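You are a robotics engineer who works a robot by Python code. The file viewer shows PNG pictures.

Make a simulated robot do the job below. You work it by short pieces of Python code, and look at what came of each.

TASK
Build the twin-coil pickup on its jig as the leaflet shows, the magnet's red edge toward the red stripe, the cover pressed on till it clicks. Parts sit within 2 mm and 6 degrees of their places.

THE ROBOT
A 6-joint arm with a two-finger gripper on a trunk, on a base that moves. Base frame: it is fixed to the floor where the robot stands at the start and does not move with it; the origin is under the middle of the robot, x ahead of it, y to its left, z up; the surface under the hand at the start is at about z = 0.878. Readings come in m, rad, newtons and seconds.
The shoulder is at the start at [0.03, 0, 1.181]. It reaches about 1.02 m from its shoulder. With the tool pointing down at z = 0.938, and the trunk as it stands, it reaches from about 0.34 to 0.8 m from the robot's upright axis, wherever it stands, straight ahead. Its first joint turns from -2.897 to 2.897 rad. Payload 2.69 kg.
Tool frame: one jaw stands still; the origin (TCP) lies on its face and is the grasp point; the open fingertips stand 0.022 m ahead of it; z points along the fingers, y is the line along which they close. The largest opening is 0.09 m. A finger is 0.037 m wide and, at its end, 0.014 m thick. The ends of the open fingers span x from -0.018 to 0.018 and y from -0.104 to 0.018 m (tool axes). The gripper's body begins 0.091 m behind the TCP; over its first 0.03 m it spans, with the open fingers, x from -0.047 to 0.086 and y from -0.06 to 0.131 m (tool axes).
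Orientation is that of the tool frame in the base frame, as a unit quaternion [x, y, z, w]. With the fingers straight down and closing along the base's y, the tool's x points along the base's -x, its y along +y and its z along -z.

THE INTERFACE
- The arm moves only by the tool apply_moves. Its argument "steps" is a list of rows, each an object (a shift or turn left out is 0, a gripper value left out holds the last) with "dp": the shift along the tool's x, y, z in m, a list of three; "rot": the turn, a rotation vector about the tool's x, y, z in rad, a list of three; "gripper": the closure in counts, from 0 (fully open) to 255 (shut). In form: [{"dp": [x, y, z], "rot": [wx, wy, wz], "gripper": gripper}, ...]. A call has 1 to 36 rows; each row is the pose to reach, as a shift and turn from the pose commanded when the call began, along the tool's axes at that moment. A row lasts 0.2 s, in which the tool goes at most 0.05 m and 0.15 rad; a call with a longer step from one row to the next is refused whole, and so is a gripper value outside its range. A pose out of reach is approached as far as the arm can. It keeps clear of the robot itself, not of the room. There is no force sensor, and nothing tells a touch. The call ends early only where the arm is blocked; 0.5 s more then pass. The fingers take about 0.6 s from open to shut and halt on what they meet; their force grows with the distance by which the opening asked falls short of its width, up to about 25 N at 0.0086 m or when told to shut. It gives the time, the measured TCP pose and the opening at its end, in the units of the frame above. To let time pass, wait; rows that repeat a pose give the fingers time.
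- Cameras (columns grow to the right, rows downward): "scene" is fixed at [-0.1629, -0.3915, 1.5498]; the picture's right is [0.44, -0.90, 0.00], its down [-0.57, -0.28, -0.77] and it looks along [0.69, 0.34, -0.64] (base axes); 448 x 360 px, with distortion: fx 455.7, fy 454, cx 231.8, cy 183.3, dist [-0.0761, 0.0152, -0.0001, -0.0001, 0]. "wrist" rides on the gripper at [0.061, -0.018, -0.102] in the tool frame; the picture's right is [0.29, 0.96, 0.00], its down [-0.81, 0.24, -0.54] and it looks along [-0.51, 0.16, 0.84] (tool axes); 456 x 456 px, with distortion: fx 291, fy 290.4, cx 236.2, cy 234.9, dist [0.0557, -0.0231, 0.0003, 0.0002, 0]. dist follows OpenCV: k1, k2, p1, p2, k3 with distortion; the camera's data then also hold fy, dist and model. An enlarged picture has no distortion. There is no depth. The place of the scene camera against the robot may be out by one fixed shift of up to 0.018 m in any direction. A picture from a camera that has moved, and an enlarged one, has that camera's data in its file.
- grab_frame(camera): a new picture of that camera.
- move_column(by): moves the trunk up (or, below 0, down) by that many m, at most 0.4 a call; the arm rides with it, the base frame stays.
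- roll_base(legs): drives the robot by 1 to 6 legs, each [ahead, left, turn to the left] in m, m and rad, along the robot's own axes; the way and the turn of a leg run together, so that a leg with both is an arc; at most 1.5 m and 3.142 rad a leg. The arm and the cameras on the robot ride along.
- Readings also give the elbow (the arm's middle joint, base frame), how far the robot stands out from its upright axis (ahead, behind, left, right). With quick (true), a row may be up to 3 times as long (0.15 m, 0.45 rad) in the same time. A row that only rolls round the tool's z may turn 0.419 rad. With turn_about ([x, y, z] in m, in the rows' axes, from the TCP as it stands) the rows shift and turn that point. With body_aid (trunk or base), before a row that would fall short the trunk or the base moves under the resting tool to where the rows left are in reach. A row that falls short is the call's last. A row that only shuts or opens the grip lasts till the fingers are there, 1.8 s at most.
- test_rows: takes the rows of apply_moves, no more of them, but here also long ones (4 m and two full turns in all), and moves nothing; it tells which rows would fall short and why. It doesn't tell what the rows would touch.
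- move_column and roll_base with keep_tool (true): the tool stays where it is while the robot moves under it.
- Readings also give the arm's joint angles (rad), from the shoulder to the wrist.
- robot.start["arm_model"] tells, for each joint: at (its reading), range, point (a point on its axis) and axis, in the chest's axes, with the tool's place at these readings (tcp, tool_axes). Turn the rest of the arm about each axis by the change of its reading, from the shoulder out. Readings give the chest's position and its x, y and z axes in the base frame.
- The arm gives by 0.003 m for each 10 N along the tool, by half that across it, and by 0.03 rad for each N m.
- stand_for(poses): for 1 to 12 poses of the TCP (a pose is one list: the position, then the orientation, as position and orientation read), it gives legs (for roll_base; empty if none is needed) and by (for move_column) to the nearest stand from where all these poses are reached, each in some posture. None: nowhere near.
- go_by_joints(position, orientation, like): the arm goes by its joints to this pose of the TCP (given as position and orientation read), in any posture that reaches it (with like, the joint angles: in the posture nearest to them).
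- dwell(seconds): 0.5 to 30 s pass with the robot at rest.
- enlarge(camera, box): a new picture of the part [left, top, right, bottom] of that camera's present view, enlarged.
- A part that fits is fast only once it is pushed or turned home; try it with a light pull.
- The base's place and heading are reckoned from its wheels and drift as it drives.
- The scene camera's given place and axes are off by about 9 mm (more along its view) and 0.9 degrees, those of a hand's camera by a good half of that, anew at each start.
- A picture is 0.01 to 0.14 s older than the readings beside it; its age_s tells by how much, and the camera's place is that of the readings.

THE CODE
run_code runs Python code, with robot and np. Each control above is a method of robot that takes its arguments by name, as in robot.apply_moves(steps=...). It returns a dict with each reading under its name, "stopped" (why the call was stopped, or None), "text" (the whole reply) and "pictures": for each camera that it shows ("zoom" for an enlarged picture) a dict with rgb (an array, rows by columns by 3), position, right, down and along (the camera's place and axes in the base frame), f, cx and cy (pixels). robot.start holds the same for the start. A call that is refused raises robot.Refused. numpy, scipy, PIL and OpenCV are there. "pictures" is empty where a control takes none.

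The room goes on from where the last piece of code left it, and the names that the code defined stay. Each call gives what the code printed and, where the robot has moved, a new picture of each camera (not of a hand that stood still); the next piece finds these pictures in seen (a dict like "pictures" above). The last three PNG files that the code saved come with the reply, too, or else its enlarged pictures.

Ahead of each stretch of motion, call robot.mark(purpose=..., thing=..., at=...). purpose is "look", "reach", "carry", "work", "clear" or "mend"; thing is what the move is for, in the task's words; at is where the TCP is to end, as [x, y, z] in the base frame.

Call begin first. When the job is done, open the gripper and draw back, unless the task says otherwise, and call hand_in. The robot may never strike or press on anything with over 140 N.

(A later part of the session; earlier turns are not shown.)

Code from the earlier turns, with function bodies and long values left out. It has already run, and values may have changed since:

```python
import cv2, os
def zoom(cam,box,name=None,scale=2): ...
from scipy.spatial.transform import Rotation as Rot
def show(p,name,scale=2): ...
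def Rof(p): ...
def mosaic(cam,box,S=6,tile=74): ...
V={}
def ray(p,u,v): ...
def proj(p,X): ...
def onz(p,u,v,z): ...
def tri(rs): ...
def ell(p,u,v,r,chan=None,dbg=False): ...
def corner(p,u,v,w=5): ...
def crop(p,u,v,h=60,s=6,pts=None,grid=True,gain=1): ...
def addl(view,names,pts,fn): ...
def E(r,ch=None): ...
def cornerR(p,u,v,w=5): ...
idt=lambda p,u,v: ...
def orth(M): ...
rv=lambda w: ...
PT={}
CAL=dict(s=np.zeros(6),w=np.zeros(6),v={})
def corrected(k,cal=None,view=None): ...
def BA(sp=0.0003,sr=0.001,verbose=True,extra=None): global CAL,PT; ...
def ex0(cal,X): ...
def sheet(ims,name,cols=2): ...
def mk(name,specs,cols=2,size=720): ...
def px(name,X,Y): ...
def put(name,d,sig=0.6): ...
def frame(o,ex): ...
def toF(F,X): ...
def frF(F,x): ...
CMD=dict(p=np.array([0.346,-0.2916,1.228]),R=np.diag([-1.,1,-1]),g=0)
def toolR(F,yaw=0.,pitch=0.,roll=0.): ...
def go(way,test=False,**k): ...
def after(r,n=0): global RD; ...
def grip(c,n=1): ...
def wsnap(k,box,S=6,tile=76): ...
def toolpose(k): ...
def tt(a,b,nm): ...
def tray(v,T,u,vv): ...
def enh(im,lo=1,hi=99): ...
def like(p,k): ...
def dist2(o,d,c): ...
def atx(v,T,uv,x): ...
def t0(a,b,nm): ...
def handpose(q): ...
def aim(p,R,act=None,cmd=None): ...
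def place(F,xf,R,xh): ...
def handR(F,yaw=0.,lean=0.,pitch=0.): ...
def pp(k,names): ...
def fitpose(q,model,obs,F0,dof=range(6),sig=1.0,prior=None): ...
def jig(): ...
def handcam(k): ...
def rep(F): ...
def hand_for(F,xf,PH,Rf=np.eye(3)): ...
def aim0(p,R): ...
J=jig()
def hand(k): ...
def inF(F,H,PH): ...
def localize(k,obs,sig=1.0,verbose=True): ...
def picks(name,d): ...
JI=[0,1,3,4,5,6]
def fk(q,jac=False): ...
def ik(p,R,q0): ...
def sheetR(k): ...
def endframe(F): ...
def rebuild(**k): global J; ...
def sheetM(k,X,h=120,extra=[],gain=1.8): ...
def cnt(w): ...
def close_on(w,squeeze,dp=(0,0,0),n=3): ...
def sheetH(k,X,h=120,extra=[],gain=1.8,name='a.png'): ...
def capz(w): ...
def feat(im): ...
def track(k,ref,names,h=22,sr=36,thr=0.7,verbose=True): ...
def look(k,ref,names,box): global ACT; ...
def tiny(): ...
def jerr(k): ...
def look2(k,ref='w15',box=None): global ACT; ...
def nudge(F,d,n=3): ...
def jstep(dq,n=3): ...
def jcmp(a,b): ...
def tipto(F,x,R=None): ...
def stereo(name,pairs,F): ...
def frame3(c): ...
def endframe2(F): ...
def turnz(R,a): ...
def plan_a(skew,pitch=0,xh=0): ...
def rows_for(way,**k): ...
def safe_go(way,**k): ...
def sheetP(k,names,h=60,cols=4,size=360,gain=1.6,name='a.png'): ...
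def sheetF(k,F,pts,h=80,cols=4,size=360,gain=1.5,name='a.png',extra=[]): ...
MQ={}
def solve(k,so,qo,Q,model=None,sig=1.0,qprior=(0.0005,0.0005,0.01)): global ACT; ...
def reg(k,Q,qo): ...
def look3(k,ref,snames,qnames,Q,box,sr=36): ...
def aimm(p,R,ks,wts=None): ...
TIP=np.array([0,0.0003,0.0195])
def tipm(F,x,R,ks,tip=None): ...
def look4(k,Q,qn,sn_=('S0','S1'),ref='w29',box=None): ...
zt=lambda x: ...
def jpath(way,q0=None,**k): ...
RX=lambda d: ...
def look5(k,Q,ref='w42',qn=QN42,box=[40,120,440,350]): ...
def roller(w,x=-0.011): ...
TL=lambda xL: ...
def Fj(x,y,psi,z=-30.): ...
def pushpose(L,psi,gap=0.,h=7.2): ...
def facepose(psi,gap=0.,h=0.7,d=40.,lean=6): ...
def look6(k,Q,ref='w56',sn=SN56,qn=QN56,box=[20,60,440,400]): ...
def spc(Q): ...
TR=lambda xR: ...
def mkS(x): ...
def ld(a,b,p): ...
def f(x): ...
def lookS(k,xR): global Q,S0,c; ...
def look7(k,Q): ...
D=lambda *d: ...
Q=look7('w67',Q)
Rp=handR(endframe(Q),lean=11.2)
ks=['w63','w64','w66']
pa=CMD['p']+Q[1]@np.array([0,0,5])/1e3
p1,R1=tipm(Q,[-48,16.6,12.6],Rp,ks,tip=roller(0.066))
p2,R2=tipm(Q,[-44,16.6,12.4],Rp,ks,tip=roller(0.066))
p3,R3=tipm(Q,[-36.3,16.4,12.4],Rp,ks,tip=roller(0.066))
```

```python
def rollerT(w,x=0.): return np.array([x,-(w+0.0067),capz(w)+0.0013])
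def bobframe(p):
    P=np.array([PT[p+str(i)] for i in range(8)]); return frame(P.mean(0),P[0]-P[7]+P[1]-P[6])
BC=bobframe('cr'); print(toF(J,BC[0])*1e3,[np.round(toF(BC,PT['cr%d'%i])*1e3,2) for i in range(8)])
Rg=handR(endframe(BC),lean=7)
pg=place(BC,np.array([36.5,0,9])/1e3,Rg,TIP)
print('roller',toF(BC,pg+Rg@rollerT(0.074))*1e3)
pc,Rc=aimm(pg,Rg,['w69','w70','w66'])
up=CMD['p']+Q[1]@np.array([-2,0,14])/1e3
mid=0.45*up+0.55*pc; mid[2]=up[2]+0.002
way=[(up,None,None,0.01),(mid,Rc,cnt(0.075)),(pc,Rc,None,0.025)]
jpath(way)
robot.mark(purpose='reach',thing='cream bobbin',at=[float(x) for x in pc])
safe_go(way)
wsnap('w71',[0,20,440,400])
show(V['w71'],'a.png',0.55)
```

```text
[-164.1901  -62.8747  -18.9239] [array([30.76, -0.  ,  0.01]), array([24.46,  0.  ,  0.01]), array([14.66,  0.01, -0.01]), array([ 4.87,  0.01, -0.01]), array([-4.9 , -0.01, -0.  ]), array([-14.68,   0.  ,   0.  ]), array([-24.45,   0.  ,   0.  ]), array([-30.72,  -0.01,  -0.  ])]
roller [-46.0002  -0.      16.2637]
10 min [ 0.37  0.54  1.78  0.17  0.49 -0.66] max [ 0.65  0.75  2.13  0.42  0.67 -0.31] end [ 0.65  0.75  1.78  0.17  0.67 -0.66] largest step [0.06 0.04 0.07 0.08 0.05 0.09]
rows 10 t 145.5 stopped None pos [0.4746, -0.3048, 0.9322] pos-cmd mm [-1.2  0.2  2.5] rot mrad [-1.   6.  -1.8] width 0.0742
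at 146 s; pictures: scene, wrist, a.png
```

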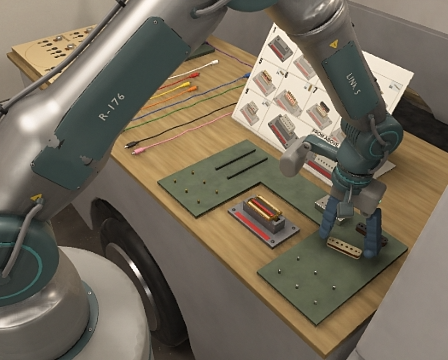

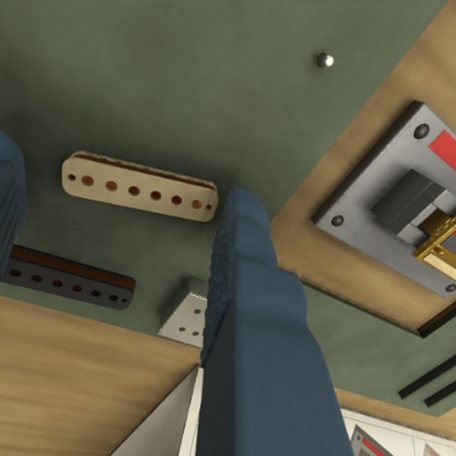

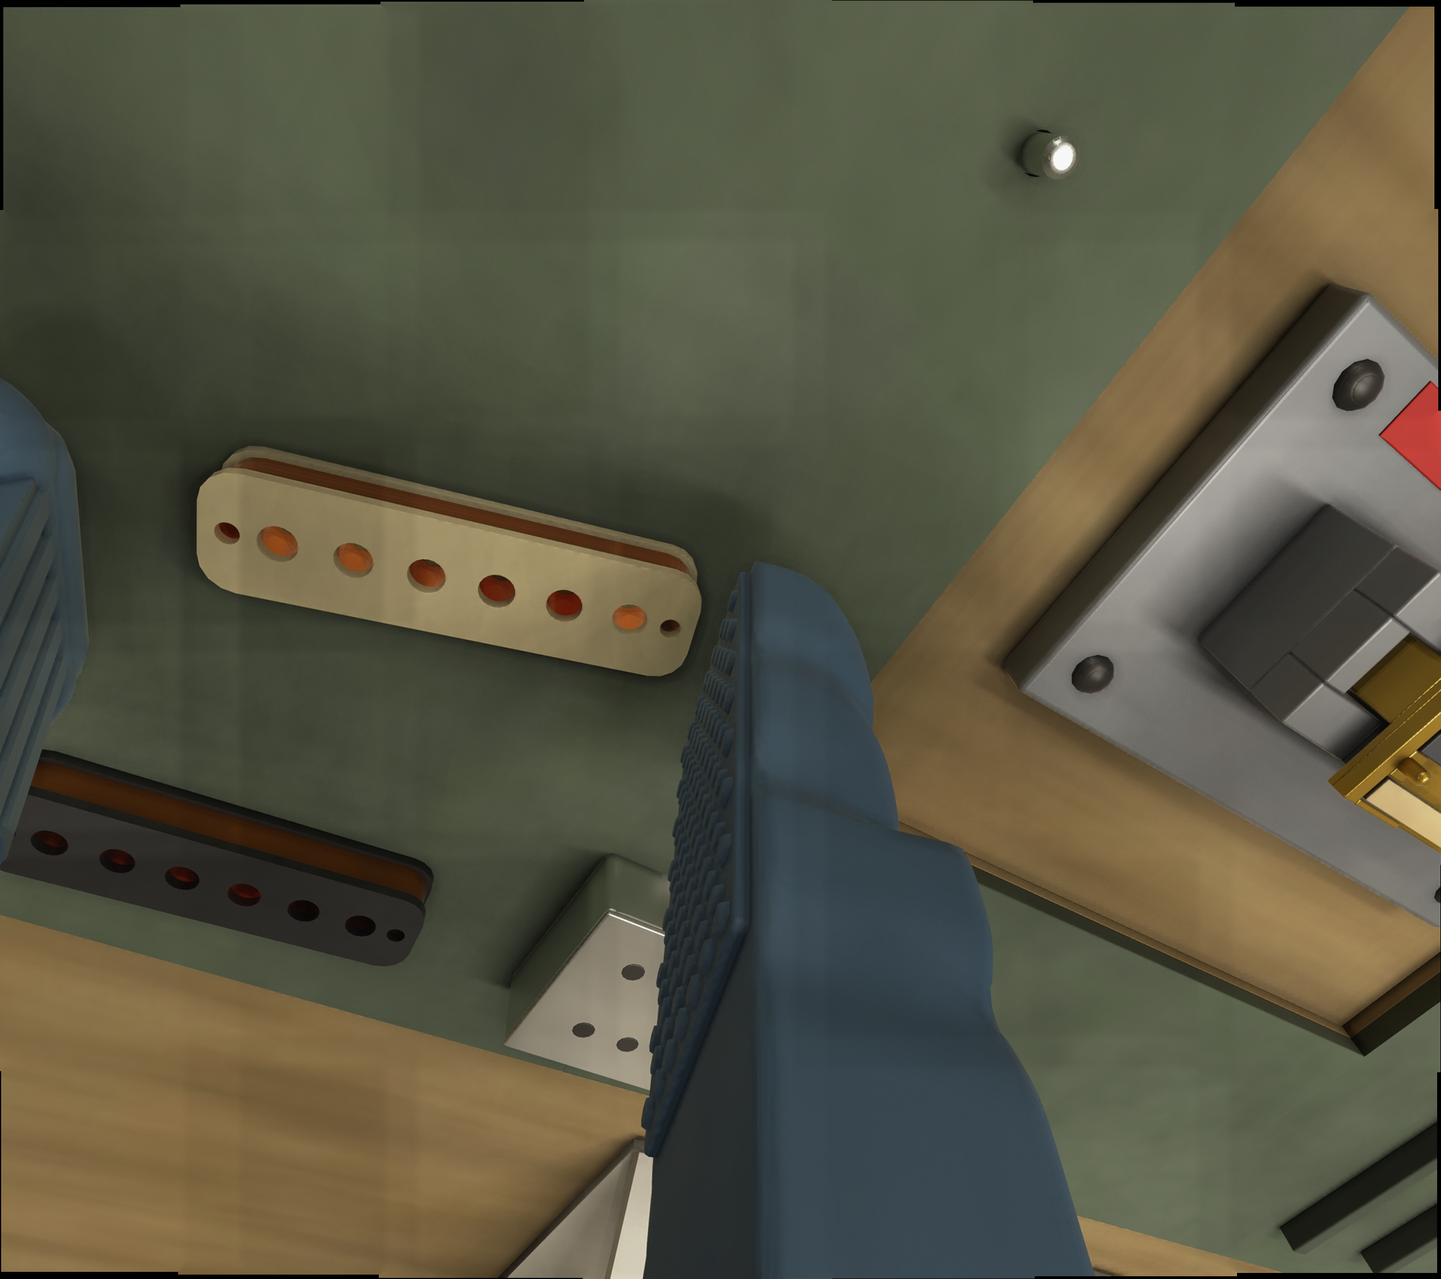

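```python
c=corrected('w71')
mk('a.png',[('w71',480,960,170,proj(c,np.array([PT['cr%d'%i] for i in range(8)])),1.5),('w71',1150,1110,170,proj(c,np.array([PT['cr%d'%i] for i in range(8)])),1.5)],cols=2,size=800)
ob={}
for i in range(8):
    u=proj(c,PT['cr%d'%i]); print(i,u.round(1))
for n in ['S0','st2','st3','m6','cv5','cv11','bk0']: print(n,proj(c,PT[n]).round(1))
mk('b.png',[('w71',*proj(c,PT[n]),50,proj(c,PT[n])[None],1.5) for n in ['S0','st2','st3','m6','cv5','cv11','bk0','bk6']],cols=4,size=360)
```

```text
0 [1221.  1147.8]
1 [1146.4 1132.5]
2 [1026.9 1107.9]
3 [ 903.1 1082.5]
4 [ 774.9 1056.4]
5 [ 641.7 1029.1]
6 [ 503.5 1000.7]
7 [411.9 982. ]
S0 [1939.3  300.5]
st2 [2512.7  805.4]
st3 [2607.6  706.9]
m6 [2483.6 1931.2]
cv5 [1150.4 1778.8]
cv11 [1060.8 1883.6]
bk0 [ 719.3 1711. ]
at 146 s; pictures: a.png, b.png
```

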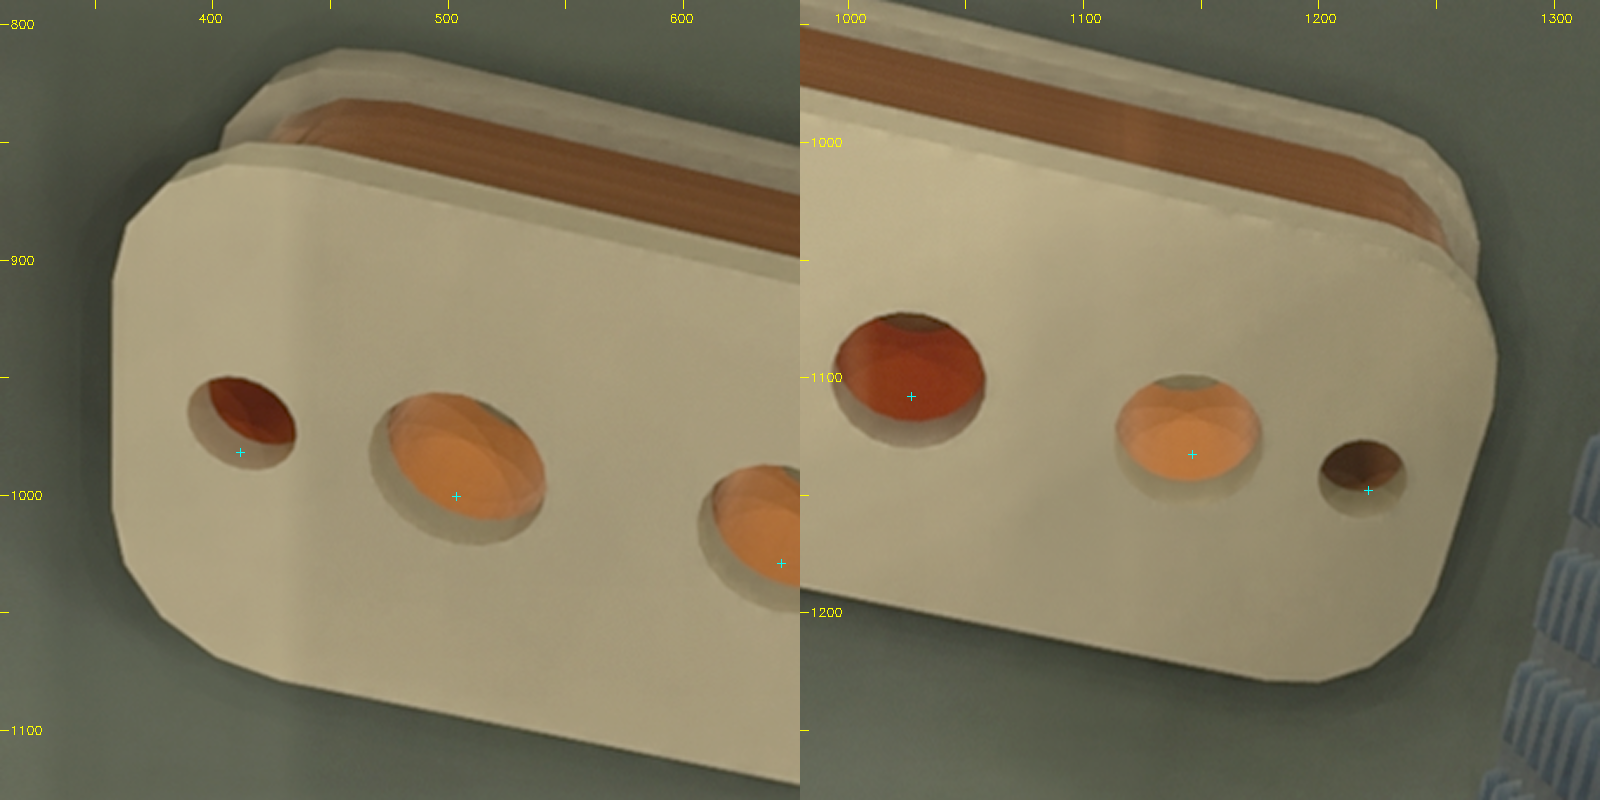

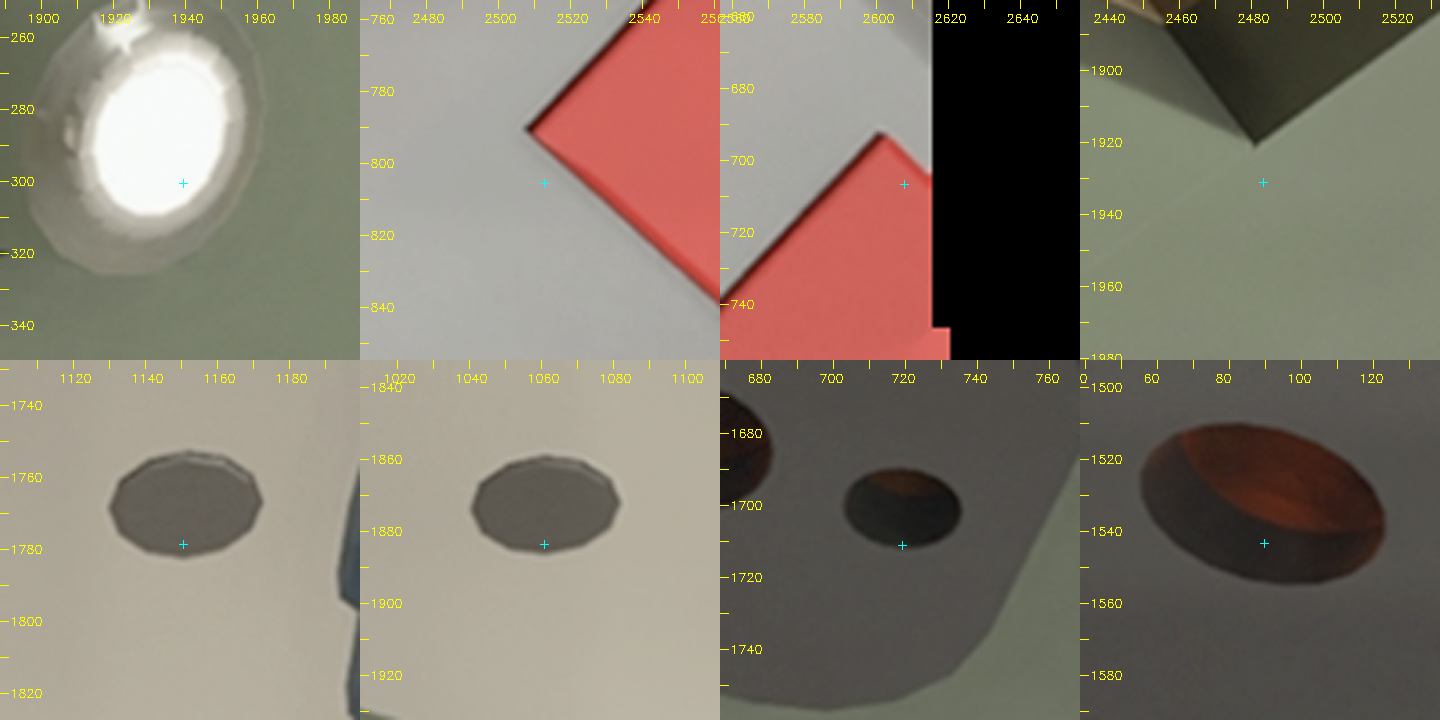

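```python
ob=picks('b.png',dict(S0=(161,138),st2=(529,130),st3=(881,134),m6=(1256,145),cv5=(186,505),cv11=(546,505),bk0=(903,509),bk6=(1263,503)))
ob.update(picks('a.png',dict(cr7=(242,423),cr6=(457,468),cr2=(910,380),cr1=(1188,438),cr0=(1362,478))))
ACT=localize('w71',ob); c=corrected('w71')
pk=picks('a.png',dict(R1=(112,280),R2=(112,510),Rn=(315,166),Rf=(280,681),L1=(1496,405),L2=(1437,588),Lf=(1270,680),Ln=(1385,238),h7a=(187,416),h7b=(297,432),h6a=(369,455),h6b=(546,484),h2a=(833,376),h2b=(986,385),h0a=(1318,479),h0b=(1407,477)))
print({n:np.round(toF(BC,onz(c,*v,BC[0][2]))*1e3,2)[:2].tolist() for n,v in pk.items()})
print('tip',toF(BC,frF(ACT,TIP))*1e3)
tiny()
```

```text
loc [ 0.61  0.13  0.86  1.22 -0.16 -1.47] res {'S0': 0.7, 'st2': 2.4, 'st3': 1.5, 'm6': 0.3, 'cv5': 1.0, 'cv11': 0.5, 'bk0': 0.5, 'bk6': 2.4, 'cr7': 1.7, 'cr6': 1.2, 'cr2': 4.8, 'cr1': 4.9, 'cr0': 6.6}
w71 hand-cmd mm [-1.75  0.46  1.52] mrad [ 1.7  5.7 -5.7]
{'R1': [-34.35, 4.06], 'R2': [-34.42, -3.82], 'Rn': [-28.69, 9.22], 'Rf': [-29.48, -8.83], 'L1': [34.74, 3.26], 'L2': [34.56, -4.39], 'Lf': [29.58, -9.48], 'Ln': [29.39, 8.59], 'h7a': [-32.25, -0.02], 'h7b': [-29.08, 0.21], 'h6a': [-26.98, -0.08], 'h6b': [-21.77, 0.18], 'h2a': [12.25, -0.84], 'h2b': [17.35, 0.0], 'h0a': [29.34, -1.01], 'h0b': [32.39, -0.23]}
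tip [35.3939  0.6561 11.4398]
at 146 s; pictures: z.png
```

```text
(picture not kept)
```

```python
MB={'b%d'%i:np.array([x,0,0])/1e3 for i,x in enumerate([30.75,24.45,14.67,4.89,-4.89,-14.67,-24.45,-30.75])}
ACT=localize('w71',{n:v for n,v in ob.items() if n[:2]!='cr'}); c=corrected('w71')
BC=fitpose(c,MB,{'b'+n[2]:v for n,v in ob.items() if n[:2]=='cr'},BC,dof=[0,1,2,5])
for i in range(8): PT['cr%d'%i]=frF(BC,MB['b%d'%i])
Rg=handR(endframe(BC),lean=7.5)
pg=place(BC,np.array([36.6,0,-7])/1e3,Rg,TIP)
pc,Rc=aimm(pg,Rg,['w71','w70'],[3,1])
robot.mark(purpose='reach',thing='cream bobbin',at=[float(x) for x in pc])
go([(pc+BC[1]@np.array([0.5,0,9])/1e3,Rc,None,0.006),(pc,Rc,None,0.004)])
wsnap('w72',[0,20,440,400])
ob=track('w72','w71',['cr0','cr1','cr2','cr3','cr4','cr5','cr6','cr7','S0','bk0','bk1'],h=40)
ACT=localize('w72',ob)
print('tip',toF(BC,frF(ACT,TIP))*1e3,'roller',toF(BC,frF(ACT,rollerT(0.068)))*1e3,Rot.from_matrix(Rg.T@ACT[1]).as_rotvec(degrees=True))
mk('a.png',[('w72',750,1150,650,None,1.3)],cols=1,size=1000)
```

```text
loc [ 0.72  0.14  0.86  1.43  0.44 -1.32] res {'S0': 1.9, 'st2': 1.7, 'st3': 0.6, 'm6': 0.4, 'cv5': 1.2, 'cv11': 0.5, 'bk0': 0.4, 'bk6': 1.4}
w71 hand-cmd mm [-1.65  0.48  1.52] mrad [ 1.9  6.3 -5.5]
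fit rms px 0.35 delta [  0.12  -0.25   0.1  -11.79]
rows 5 t 147.0 stopped None pos [0.4753, -0.3004, 0.9134] pos-cmd mm [-1.5  3.8  1.6] rot mrad [-1.2 -2.5  0.8] width 0.0742
ncc {'cr0': 0.96, 'cr1': 0.9, 'cr2': 0.97, 'cr3': 0.95, 'cr4': 0.94, 'cr5': 0.91, 'cr6': 0.9, 'cr7': 0.93, 'S0': 0.99, 'bk0': 0.99, 'bk1': 0.98}
loc [ 0.63  0.88  0.97  0.45  1.09 -0.29] res {'cr0': 0.5, 'cr1': 1.0, 'cr2': 0.3, 'cr3': 0.3, 'cr4': 0.2, 'cr5': 0.2, 'cr6': 0.3, 'cr7': 0.3, 'S0': 0.2, 'bk0': 0.3, 'bk1': 0.3}
w72 hand-cmd mm [-1.15  3.13 -0.32] mrad [ 0.2  1.5 -2.7]
tip [39.1268  0.0578 -8.3351] roller [-37.2009  -0.138   -3.0357] [ 0.0631 -0.2638 -0.203 ]
at 147 s; pictures: scene, wrist, a.png
```

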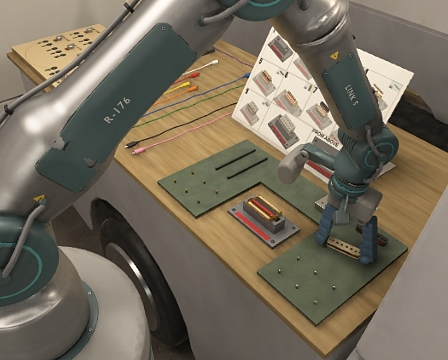

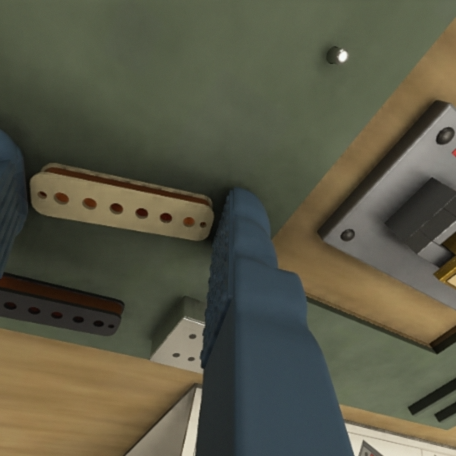

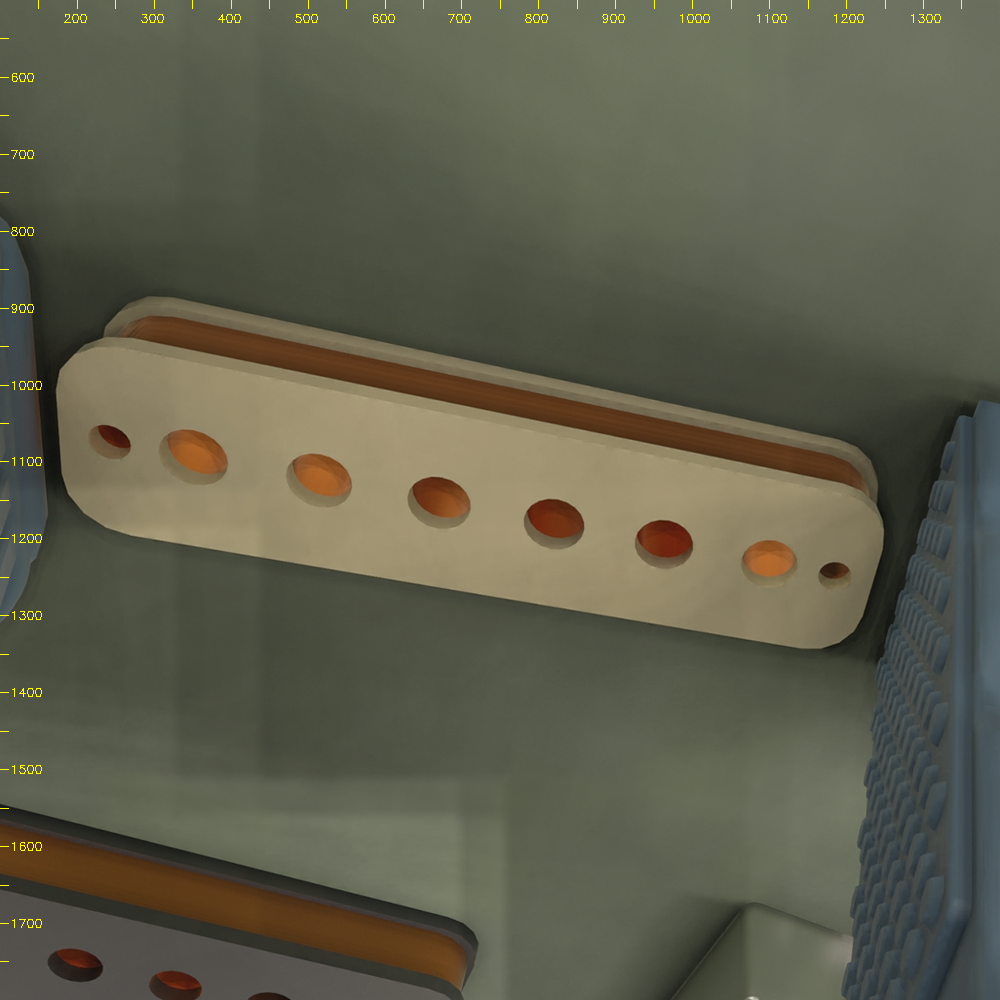

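```python
grip(cnt(0.0635))
wsnap('w73',[0,130,270,300])
show(V['w73'],'a.png',0.9)
```

```text
rows 1 t 147.5 stopped None pos [0.4756, -0.3022, 0.9136] pos-cmd mm [-1.2  2.   1.8] rot mrad [-1.  -0.5  1. ] width 0.0675
at 148 s; pictures: scene, wrist, a.png
```

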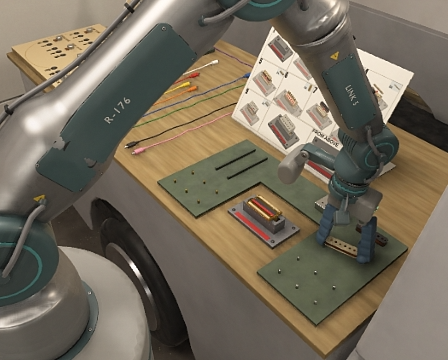

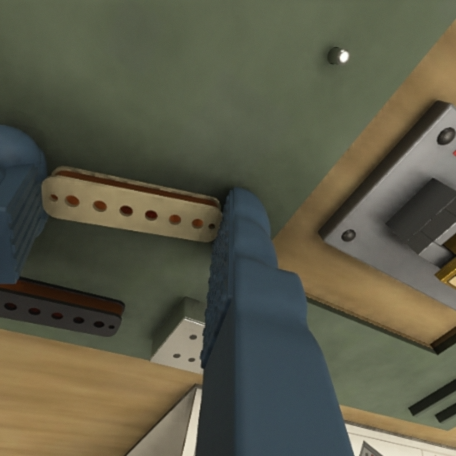

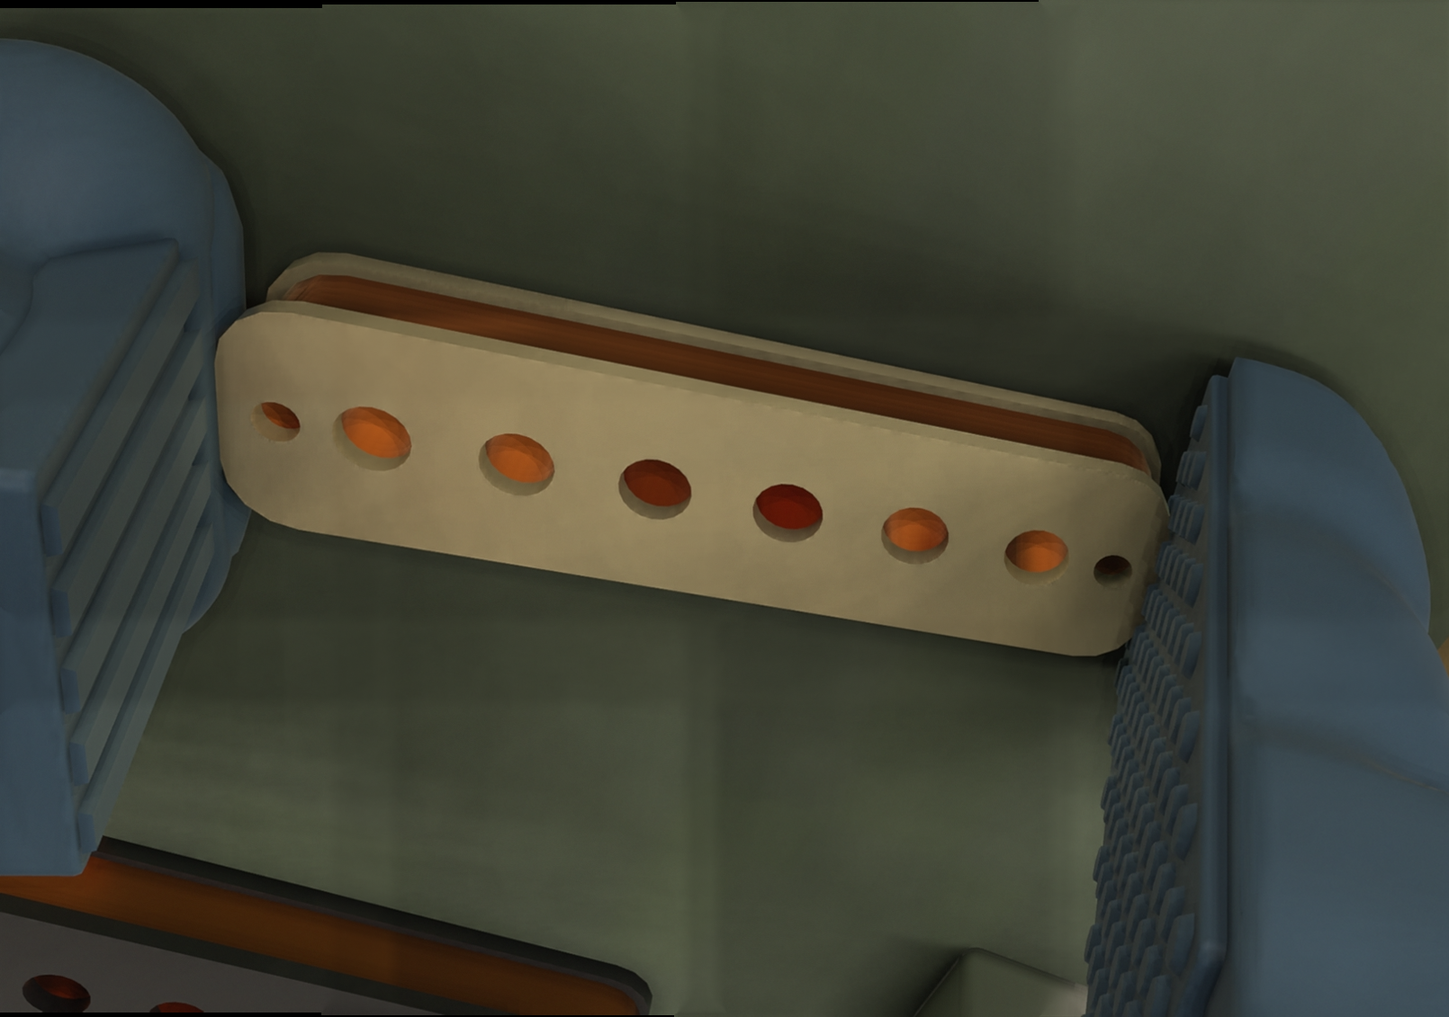

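```python
def trackF(B,FB,A,FA,model,h=40,sr=30,thr=0.7,verbose=True):
    "find the model points (on the plane z=0 of the part) in view B, from view A where the part has pose FA"
    out={}; sc={}
    for n,X in model.items():
        u=proj(B,frF(FB,X)); u0=np.round(u).astype(int); m=h+20
        gx,gy=np.meshgrid(np.arange(-m,m+1),np.arange(-m,m+1))
        d=np.stack([(u[0]+gx-B['cx'])/B['f'],(u[1]+gy-B['cy'])/B['f'],np.ones(gx.shape)],-1)@Rof(B)@FB[1]; o=toF(FB,B['position'])
        Wp=o+d*((X[2]-o[2])/d[...,2:3]); uv=proj(A,FA[0]+Wp@FA[1].T).astype(np.float32)
        T=feat(cv2.remap(A['rgb'],uv[...,0],uv[...,1],cv2.INTER_CUBIC))[20:-20,20:-20]
        M=h+sr+20; H_,W_=B['rgb'].shape[:2]
        if not(h<u0[0]<W_-h and h<u0[1]<H_-h): continue
        S_=feat(cv2.getRectSubPix(B['rgb'],(2*M+1,2*M+1),(float(u0[0]),float(u0[1]))))[20:-20,20:-20]
        cc=cv2.matchTemplate(S_,T,cv2.TM_CCOEFF_NORMED); j,i=np.unravel_index(cc.argmax(),cc.shape); sc[n]=round(float(cc.max()),2)
        if cc.max()<thr or not(0<i<2*sr and 0<j<2*sr): continue
        dx=0.5*(cc[j,i-1]-cc[j,i+1])/(cc[j,i-1]-2*cc[j,i]+cc[j,i+1]); dy=0.5*(cc[j-1,i]-cc[j+1,i])/(cc[j-1,i]-2*cc[j,i]+cc[j+1,i])
        out[n]=(u0[0]+i-sr+dx,u0[1]+j-sr+dy)
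    if verbose: print('ncc',sc)
    return out
PH0=(ACT[1].T@(BC[0]+BC[1][:,0]*0.0033-ACT[0]),ACT[1].T@BC[1])
ob=trackF(handcam('w73'),PH0,corrected('w71'),BC,MB)
PH=fitpose(handcam('w73'),MB,ob,PH0,prior=[0.002,0.002,0.001,0.003,0.01,0.02]); print(PH[0]*1e3)
p3,R3=aimm(*hand_for(Q,np.array([0,9.15,23.5])/1e3,PH),['w69','w70','w66','w64'])
p2=p3+Q[1]@np.array([-45,-12,8])/1e3
way=[(CMD['p']+[0,0,0.015],None,None,0.01),(CMD['p']+J[1]@np.array([25,12,45])/1e3,None,None,0.025),(p2,R3,None,0.03),(p3,R3,None,0.02)]
jpath(way)
robot.mark(purpose='carry',thing='cream bobbin',at=[float(x) for x in p3])
safe_go(way)
wsnap('w74',[0,60,440,400])
show(V['w74'],'a.png',0.55)
```

```text
ncc {'b0': 0.87, 'b1': 0.77, 'b2': 0.9, 'b3': 0.96, 'b4': 0.94, 'b5': 0.92, 'b6': 0.91, 'b7': 0.9}
fit rms px 0.25 delta [ 0.43  0.03  0.36  0.   -2.04  8.52]
[  0.0271 -33.6704   6.2971]
11 min [ 0.34  0.57  1.78  0.19  0.49 -0.67] max [ 0.65  0.78  2.07  0.27  0.69 -0.15] end [ 0.34  0.57  2.07  0.27  0.49 -0.15] largest step [0.06 0.05 0.06 0.02 0.05 0.12]
rows 11 t 150.1 stopped None pos [0.4855, -0.126, 0.954] pos-cmd mm [-0.1  3.6 -0.8] rot mrad [-3.8  1.1  4.1] width 0.0675
at 150 s; pictures: scene, wrist, a.png
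```

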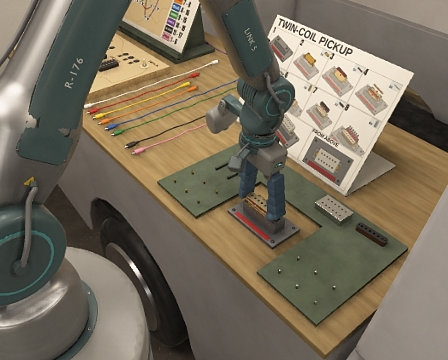

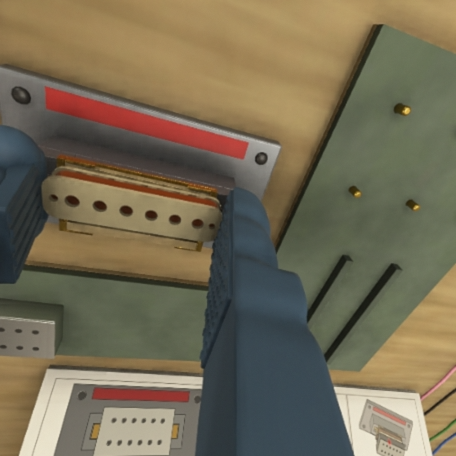

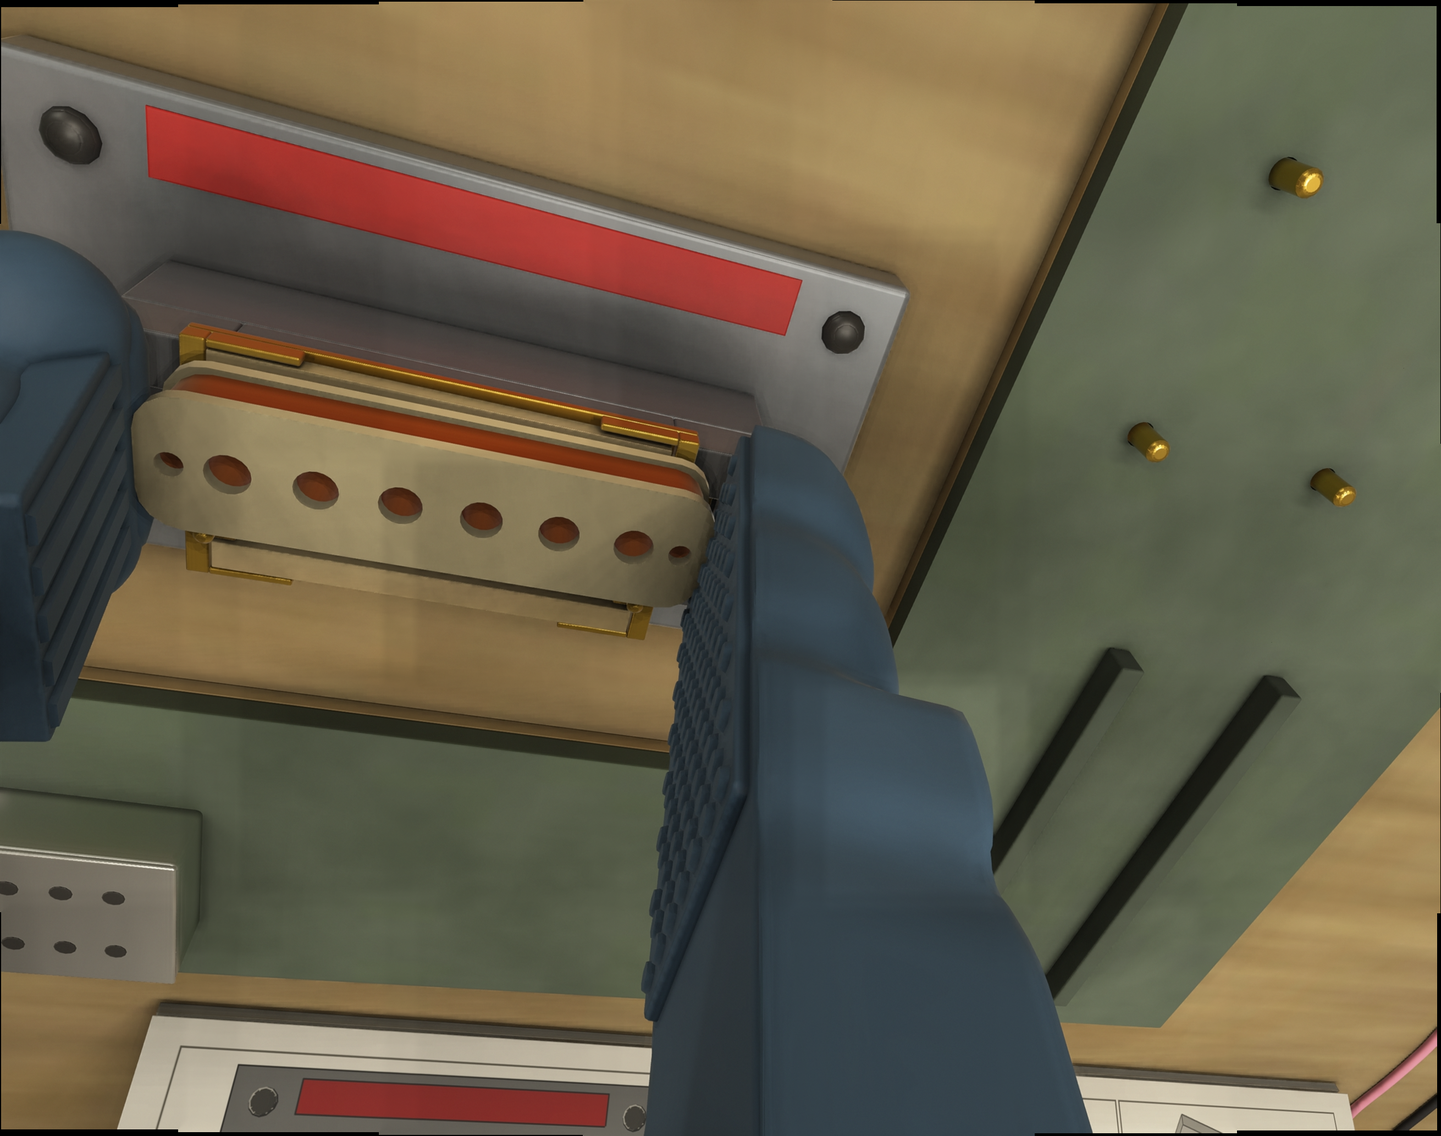

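```python
ob=trackF(handcam('w74'),PH,corrected('w71'),BC,MB)
PH=fitpose(handcam('w74'),MB,ob,PH,prior=[0.002,0.002,0.001,0.003,0.01,0.02]); print(PH[0]*1e3)
so=track('w74','w56',['st0','st1','st2','st3','B2','B5','cv0','cv6']); ACT=localize('w74',so)
c=corrected('w74'); QN=['qRN','soRN','soLN','qLN','qRF','soRF','soLF','qLF']
allp=proj(c,np.array([frF(Q,MQ[n]) for n in MQ]))
mk('a.png',[('w74',*proj(c,frF(Q,MQ[n])),40,allp,1.8) for n in QN],cols=4,size=400)
```

```text
ncc {'b0': 0.84, 'b1': 0.79, 'b2': 0.95, 'b3': 0.95, 'b4': 0.94, 'b5': 0.87, 'b6': 0.87, 'b7': 0.92}
fit rms px 0.17 delta [ 0.01 -0.01  0.05  0.   -0.93  0.1 ]
[  0.0217 -33.6522   6.2484]
ncc {'st0': 0.98, 'st1': 0.99, 'st2': 0.97, 'st3': 0.98, 'B2': 0.96, 'B5': 0.91, 'cv0': 1.0, 'cv6': 0.99}
loc [-0.81 -0.08  0.37 -1.42 -0.35  0.44] res {'st0': 0.3, 'st1': 0.3, 'st2': 0.1, 'st3': 0.5, 'B2': 0.3, 'B5': 0.4, 'cv0': 0.3, 'cv6': 0.0}
w74 hand-cmd mm [-1.76  3.45 -1.75] mrad [-2.5  2.9  1.5]
at 150 s; pictures: a.png
```

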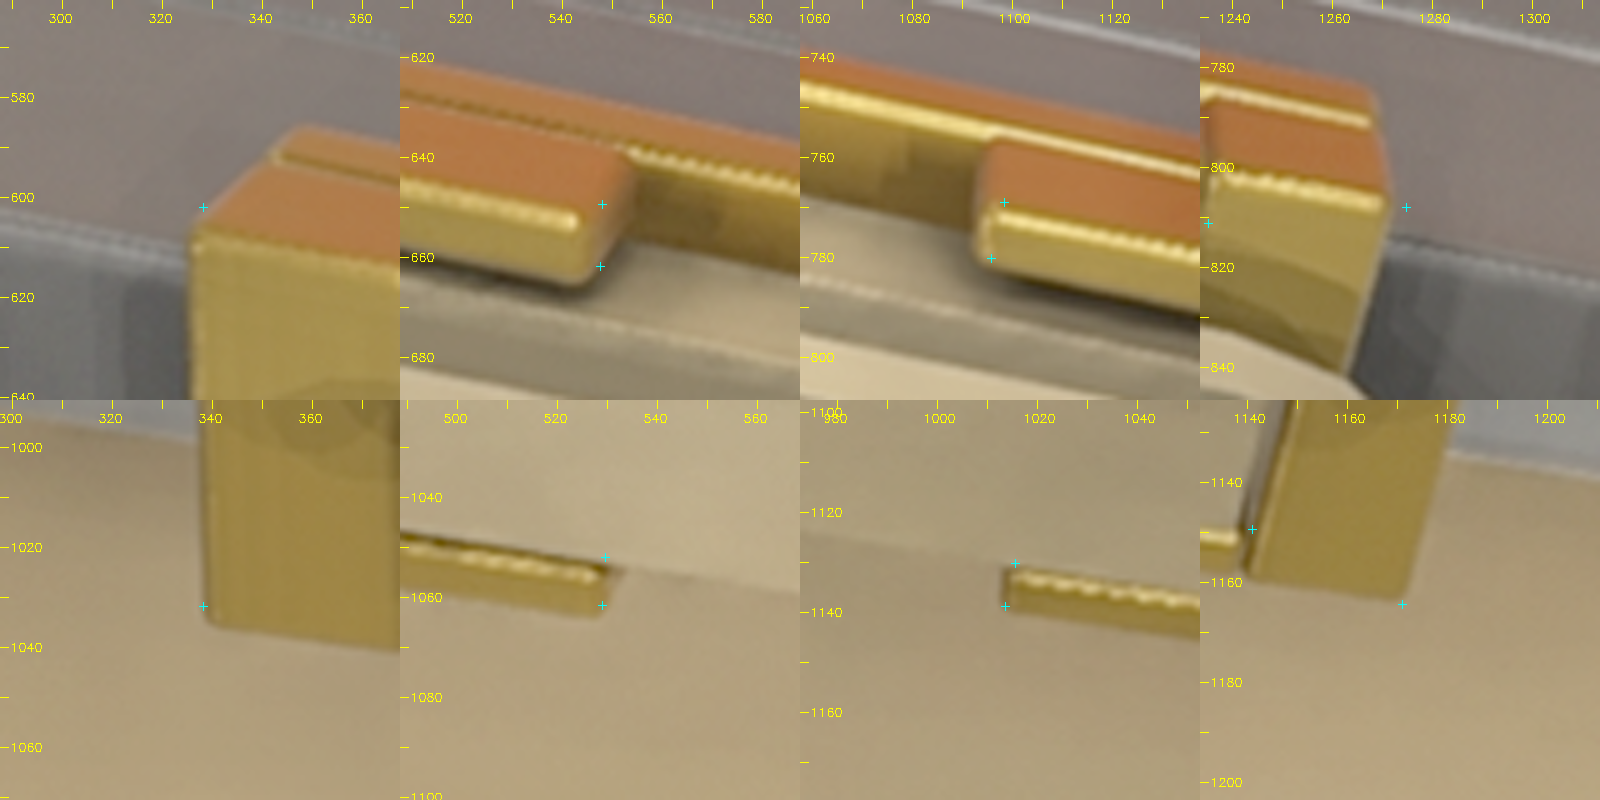

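```python
qo=picks('a.png',dict(qRN=(190,224),soRN=(587,213),soLN=(986,206),qLN=(1390,196),qRF=(204,624),soRF=(602,617),soLF=(1002,610),qLF=(1406,600)))
Q=solve('w74',so,qo,Q,qprior=(0.001,0.001,0.02)); reg('w74',Q,MQ)
print(toF(J,Q[0])*1e3,Rot.from_matrix(J[1].T@Q[1]).as_rotvec(degrees=True))
def bob(Q):
    inF(Q,ACT,PH); Sx=(frF(ACT,PH[0]),ACT[1]@PH[1])
    print('holes at the bottom',[np.round(toF(Q,frF(Sx,MB[n]-[0,0,0.0111]))*1e3,2).tolist() for n in ('b0','b7')],'plate',np.round(toF(J,Q[0])*1e3,2))
bob(Q); tiny()
```

```text
solve [-0.79 -0.06  0.39 -1.54  0.04  0.38 -0.1  -0.15  5.81] {'st0': 0.2, 'st1': 0.2, 'st2': 0.3, 'st3': 0.4, 'B2': 0.3, 'B5': 0.6, 'cv0': 0.3, 'cv6': 0.1, 'qRN': 0.6, 'soRN': 0.7, 'soLN': 1.3, 'qLN': 1.1, 'qRF': 0.4, 'soRF': 0.0, 'soLF': 0.8, 'qLF': 0.7}
w74 hand-cmd mm [-1.74  3.46 -1.73] mrad [-2.6  3.3  1.4]
[-0.1681  0.1652  0.1   ] [0.     0.     0.0743]
part at mm [ 1.51 10.74 23.24] deg [-0.17  0.21 -0.05]
holes at the bottom [[32.22, 10.69, 12.03], [-29.28, 10.74, 12.26]] plate [-0.17  0.17  0.1 ]
at 150 s; pictures: z.png
```

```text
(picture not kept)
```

```python
QN74=['qRN','soRN','soLN','qLN','qRF','soRF','soLF','qLF']
def look8(k,Q,qn=QN74): return look4(k,Q,qn,sn_=['st0','st1','st2','st3','B2','B5','cv0','cv6'],ref='w74',box=[0,60,440,400])
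pc,Rc=aim(*hand_for(Q,np.array([0.3,9.3,20.3])/1e3,PH))
robot.mark(purpose='carry',thing='cream bobbin',at=[float(x) for x in pc-[0,0,0.005]])
go([(pc,Rc,None,0.0015)])
Q=look8('w75',Q); bob(Q); tiny()
```

```text
rows 3 t 151.0 stopped None pos [0.4868, -0.1312, 0.9509] pos-cmd mm [ 0.4  0.2 -1. ] rot mrad [-3.9  1.1  1.5] width 0.0675
solve [-0.16  0.55 -0.28 -0.98 -0.01  0.45 -0.02 -0.02  0.18] {'st0': 0.1, 'st1': 0.0, 'st2': 0.2, 'st3': 0.1, 'B2': 0.1, 'B5': 0.2, 'cv0': 0.1, 'cv6': 0.1, 'qRN': 0.2, 'soRN': 0.2, 'soLN': 0.4, 'qLN': 0.4, 'qRF': 0.3, 'soRF': 0.4, 'soLF': 0.7, 'qLF': 0.1}
w75 hand-cmd mm [-0.51  2.26 -1.79] mrad [-4.9  0.8  0.6]
part at mm [-0.29  7.7  20.27] deg [-0.18  0.07 -0.05]
holes at the bottom [[30.45, 7.63, 9.14], [-31.05, 7.69, 9.21]] plate [-0.19  0.15  0.1 ]
at 151 s; pictures: scene, wrist, z.png
```

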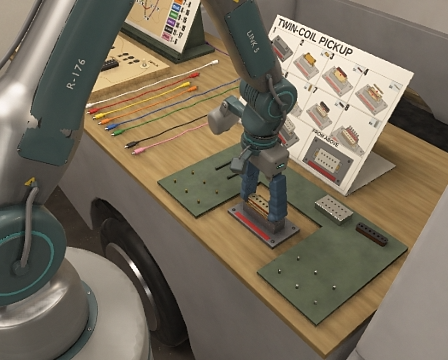

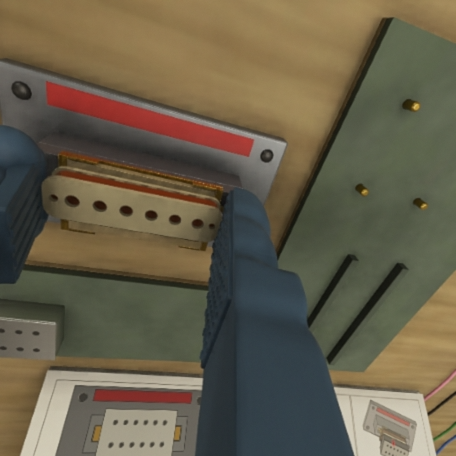

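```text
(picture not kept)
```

```python
print(JI); print(RD['joint angles']); print(robot.start['arm_model']); print([k for k in RD])
ks=['w%d'%i for i in range(42,76)]
prev=None
for k in ks:
    H=handpose(corrected(k)) if k in CAL['v'] else None; cm=V[k]['cmd']
    if prev is not None and H is not None:
        print(k,'move',np.round(J[1].T@(cm[0]-prev)*1e3,1),'off',np.round(J[1].T@(H[0]-cm[0])*1e3,2),'read',np.round(J[1].T@(V[k]['tcp']-cm[0])*1e3,1))
    prev=cm[0]
tiny()
```

```text
[0, 1, 3, 4, 5, 6]
[0.34, 0.574, 0.0, 2.073, 0.267, 0.489, -0.154]
{'at': [0.74473, 0.07418, 0.0, 1.9162, 0.00017, 1.15052, -0.74491], 'range': [[-2.86234, 2.86234], [-1.46608, 2.05949], [0.0, 0.0], [0.03491, 2.56563], [-2.86234, 2.86234], [-2.00713, 2.00713], [-3.00197, 3.00197]], 'point': [[0.0284, 0.0012, -0.1724], [0.0281, 0.0014, 0.0007], [0.0345, -0.0046, 0.1221], [0.0785, -0.0453, 0.4024], [0.1708, -0.1304, 0.39], [0.3419, -0.2881, 0.2867], [0.3421, -0.2882, 0.2167]], 'axis': [[0.0016, -0.0012, -1.0], [0.6778, 0.7352, 0.0003], [0.0, 0.0, 0.0], [0.6778, 0.7352, 0.0003], [0.6721, -0.6195, -0.4056], [0.6779, 0.7352, 0.0005], [0.0023, -0.0015, -1.0]], 'slides': [False, False, False, False, False, False, False], 'tcp': [0.3425, -0.2884, 0.0487], 'tool_axes': [[-1.0, 0.0, -0.0023], [0.0, 1.0, -0.0015], [0.0023, -0.0015, -1.0]]}
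['stopped', 'text', 'time', 'position', 'orientation', 'gripper_width', 'joint angles', 'elbow', "joints allow a turn about the tool's z of", 'trunk travel left (down, up)', 'robot x, y, heading', 'stands out', 'chest position', 'chest axes', 'pictures']
w43 move [ 0.4 -0.1 -3.9] off [ 0.37  1.71 -0.46] read [0.4 0.9 0.1]
w44 move [0. 0. 0.] off [ 0.56  1.54 -1.06] read [-0.  1.  0.]
w45 move [-15.3  -1.4   6.6] off [ 1.69  2.19 -0.65] read [1.  1.1 0.2]
w46 move [-4.5 -0.9 -0.2] off [ 1.31  2.02 -0.29] read [ 1.  -0.1 -0.1]
w47 move [-8.8  0.1 -0.4] off [ 2.27  2.21 -0.21] read [1.4 0.9 2.2]
w48 move [-1.5  0.  -0.3] off [1.29 2.82 0.89] read [0.6 1.2 1.8]
w49 move [116.4 -57.  -22.8] off [ 1.94  2.34 -2.33] read [ 0.7  0.7 -0.7]
w50 move [-11.9  35.4  -8.4] off [2.04 2.9  0.42] read [1.5 1.6 0.7]
w51 move [  8.  -76.8   1.7] off [ 0.57  1.65 -0.76] read [1.6 0.3 1.6]
w52 move [14.9 41.7 -9. ] off [ 0.92  2.01 -1.14] read [0.6 1.4 1.7]
w53 move [ 22.9 -25.9   8.5] off [ 0.46  0.85 -1.66] read [-0.1  1.4 -0.9]
w54 move [ 0.2  0.9 -8.1] off [ 1.1   1.24 -1.22] read [ 0.8  1.3 -1.3]
w56 move [-109.2  124.5   43. ] off [ 1.93  1.55 -2.31] read [ 3.5  0.1 -1.4]
w57 move [-1.1 -0.  -8.4] off [ 1.62  1.36 -1.31] read [-0.3  1.4 -0.1]
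w58 move [-0.   0.2 -0.9] off [ 1.79  1.27 -0.8 ] read [ 1.9  1.7 -1.5]
w59 move [0. 0. 0.] off [ 2.07  1.31 -0.91] read [1.8 2.3 0.8]
w60 move [15.7 11.9  5.3] off [ 1.36  1.29 -0.72] read [0.5 0.8 1.1]
w61 move [-3.   0.8  2. ] off [ 0.59  1.38 -0.98] read [-0.5  1.7  1.5]
w62 move [-10.7  -0.7  -1.9] off [ 2.19  1.64 -1.82] read [0.  1.4 1.3]
w63 move [11.  -0.1  0.3] off [ 2.26  0.51 -1.65] read [ 1.5  0.1 -0.9]
w64 move [7.8 0.2 0.3] off [ 1.5   0.96 -2.32] read [ 0.4  0.  -0.3]
w65 move [-18.8 -11.5   1.6] off [ 0.42  1.5  -1.74] read [ 1.4 -0.1  0.2]
w66 move [ 0.9  2.1 -2.2] off [ 1.36  1.77 -1.5 ] read [ 1.6  0.6 -0.8]
w67 move [-0.5 -2.2 -2.7] off [ 1.49  1.91 -0.22] read [0.6 0.4 0.7]
w68 move [25.8 12.   4.6] off [ 1.36  1.07 -0.72] read [1.3 1.2 0.6]
w69 move [-1.2  0.  -1.3] off [ 0.76  1.85 -0.78] read [1.6 1.  1.1]
w70 move [ 2.7 -0.3 -0.8] off [ 0.64  0.87 -0.5 ] read [ 0.3 -0.3  1. ]
w71 move [-166.5  -81.1  -19.6] off [-0.24  1.7   1.52] read [-0.2  1.2  2.5]
w72 move [  1.2  -0.6 -17.9] off [ 2.39  2.33 -0.32] read [2.9 2.9 1.6]
w74 move [163.   63.2  43. ] off [ 2.45  3.   -1.73] read [ 3.3  1.6 -0.8]
w75 move [-1.2 -1.4 -2.8] off [ 1.85  1.39 -1.79] read [ 0.3 -0.3 -1. ]
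at 151 s; pictures: z.png
```

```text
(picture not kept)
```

```python
nudge(Q,[0.35,1.4,-0.4],n=2)
Q=look8('w76',Q); bob(Q); tiny()
```

```text
rows 2 t 151.9 stopped None pos [0.4843, -0.1296, 0.9518] pos-cmd mm [-1.   0.9  0.3] rot mrad [-7.9  1.8  3.4] width 0.0675
solve [-0.16  0.83  0.87  0.22  0.05  0.82  0.02  0.02 -0.08] {'st0': 0.0, 'st1': 0.1, 'st2': 0.1, 'st3': 0.2, 'B2': 0.0, 'B5': 0.3, 'cv0': 0.0, 'cv6': 0.1, 'qRN': 0.0, 'soRN': 0.5, 'soLN': 0.6, 'qLN': 0.3, 'qRF': 0.1, 'soRF': 0.1, 'soLF': 0.6, 'qLF': 0.1}
w76 hand-cmd mm [-0.52  1.87 -1.18] mrad [-5.4  1.4  0.7]
part at mm [-0.33  8.93 20.51] deg [-0.16  0.1  -0.04]
holes at the bottom [[30.4, 8.88, 9.35], [-31.1, 8.92, 9.46]] plate [-0.17  0.16  0.1 ]
at 152 s; pictures: scene, wrist, z.png
```

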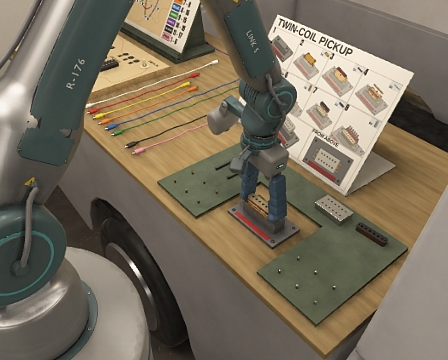

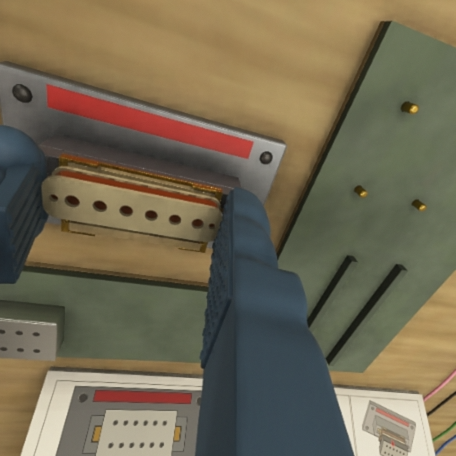

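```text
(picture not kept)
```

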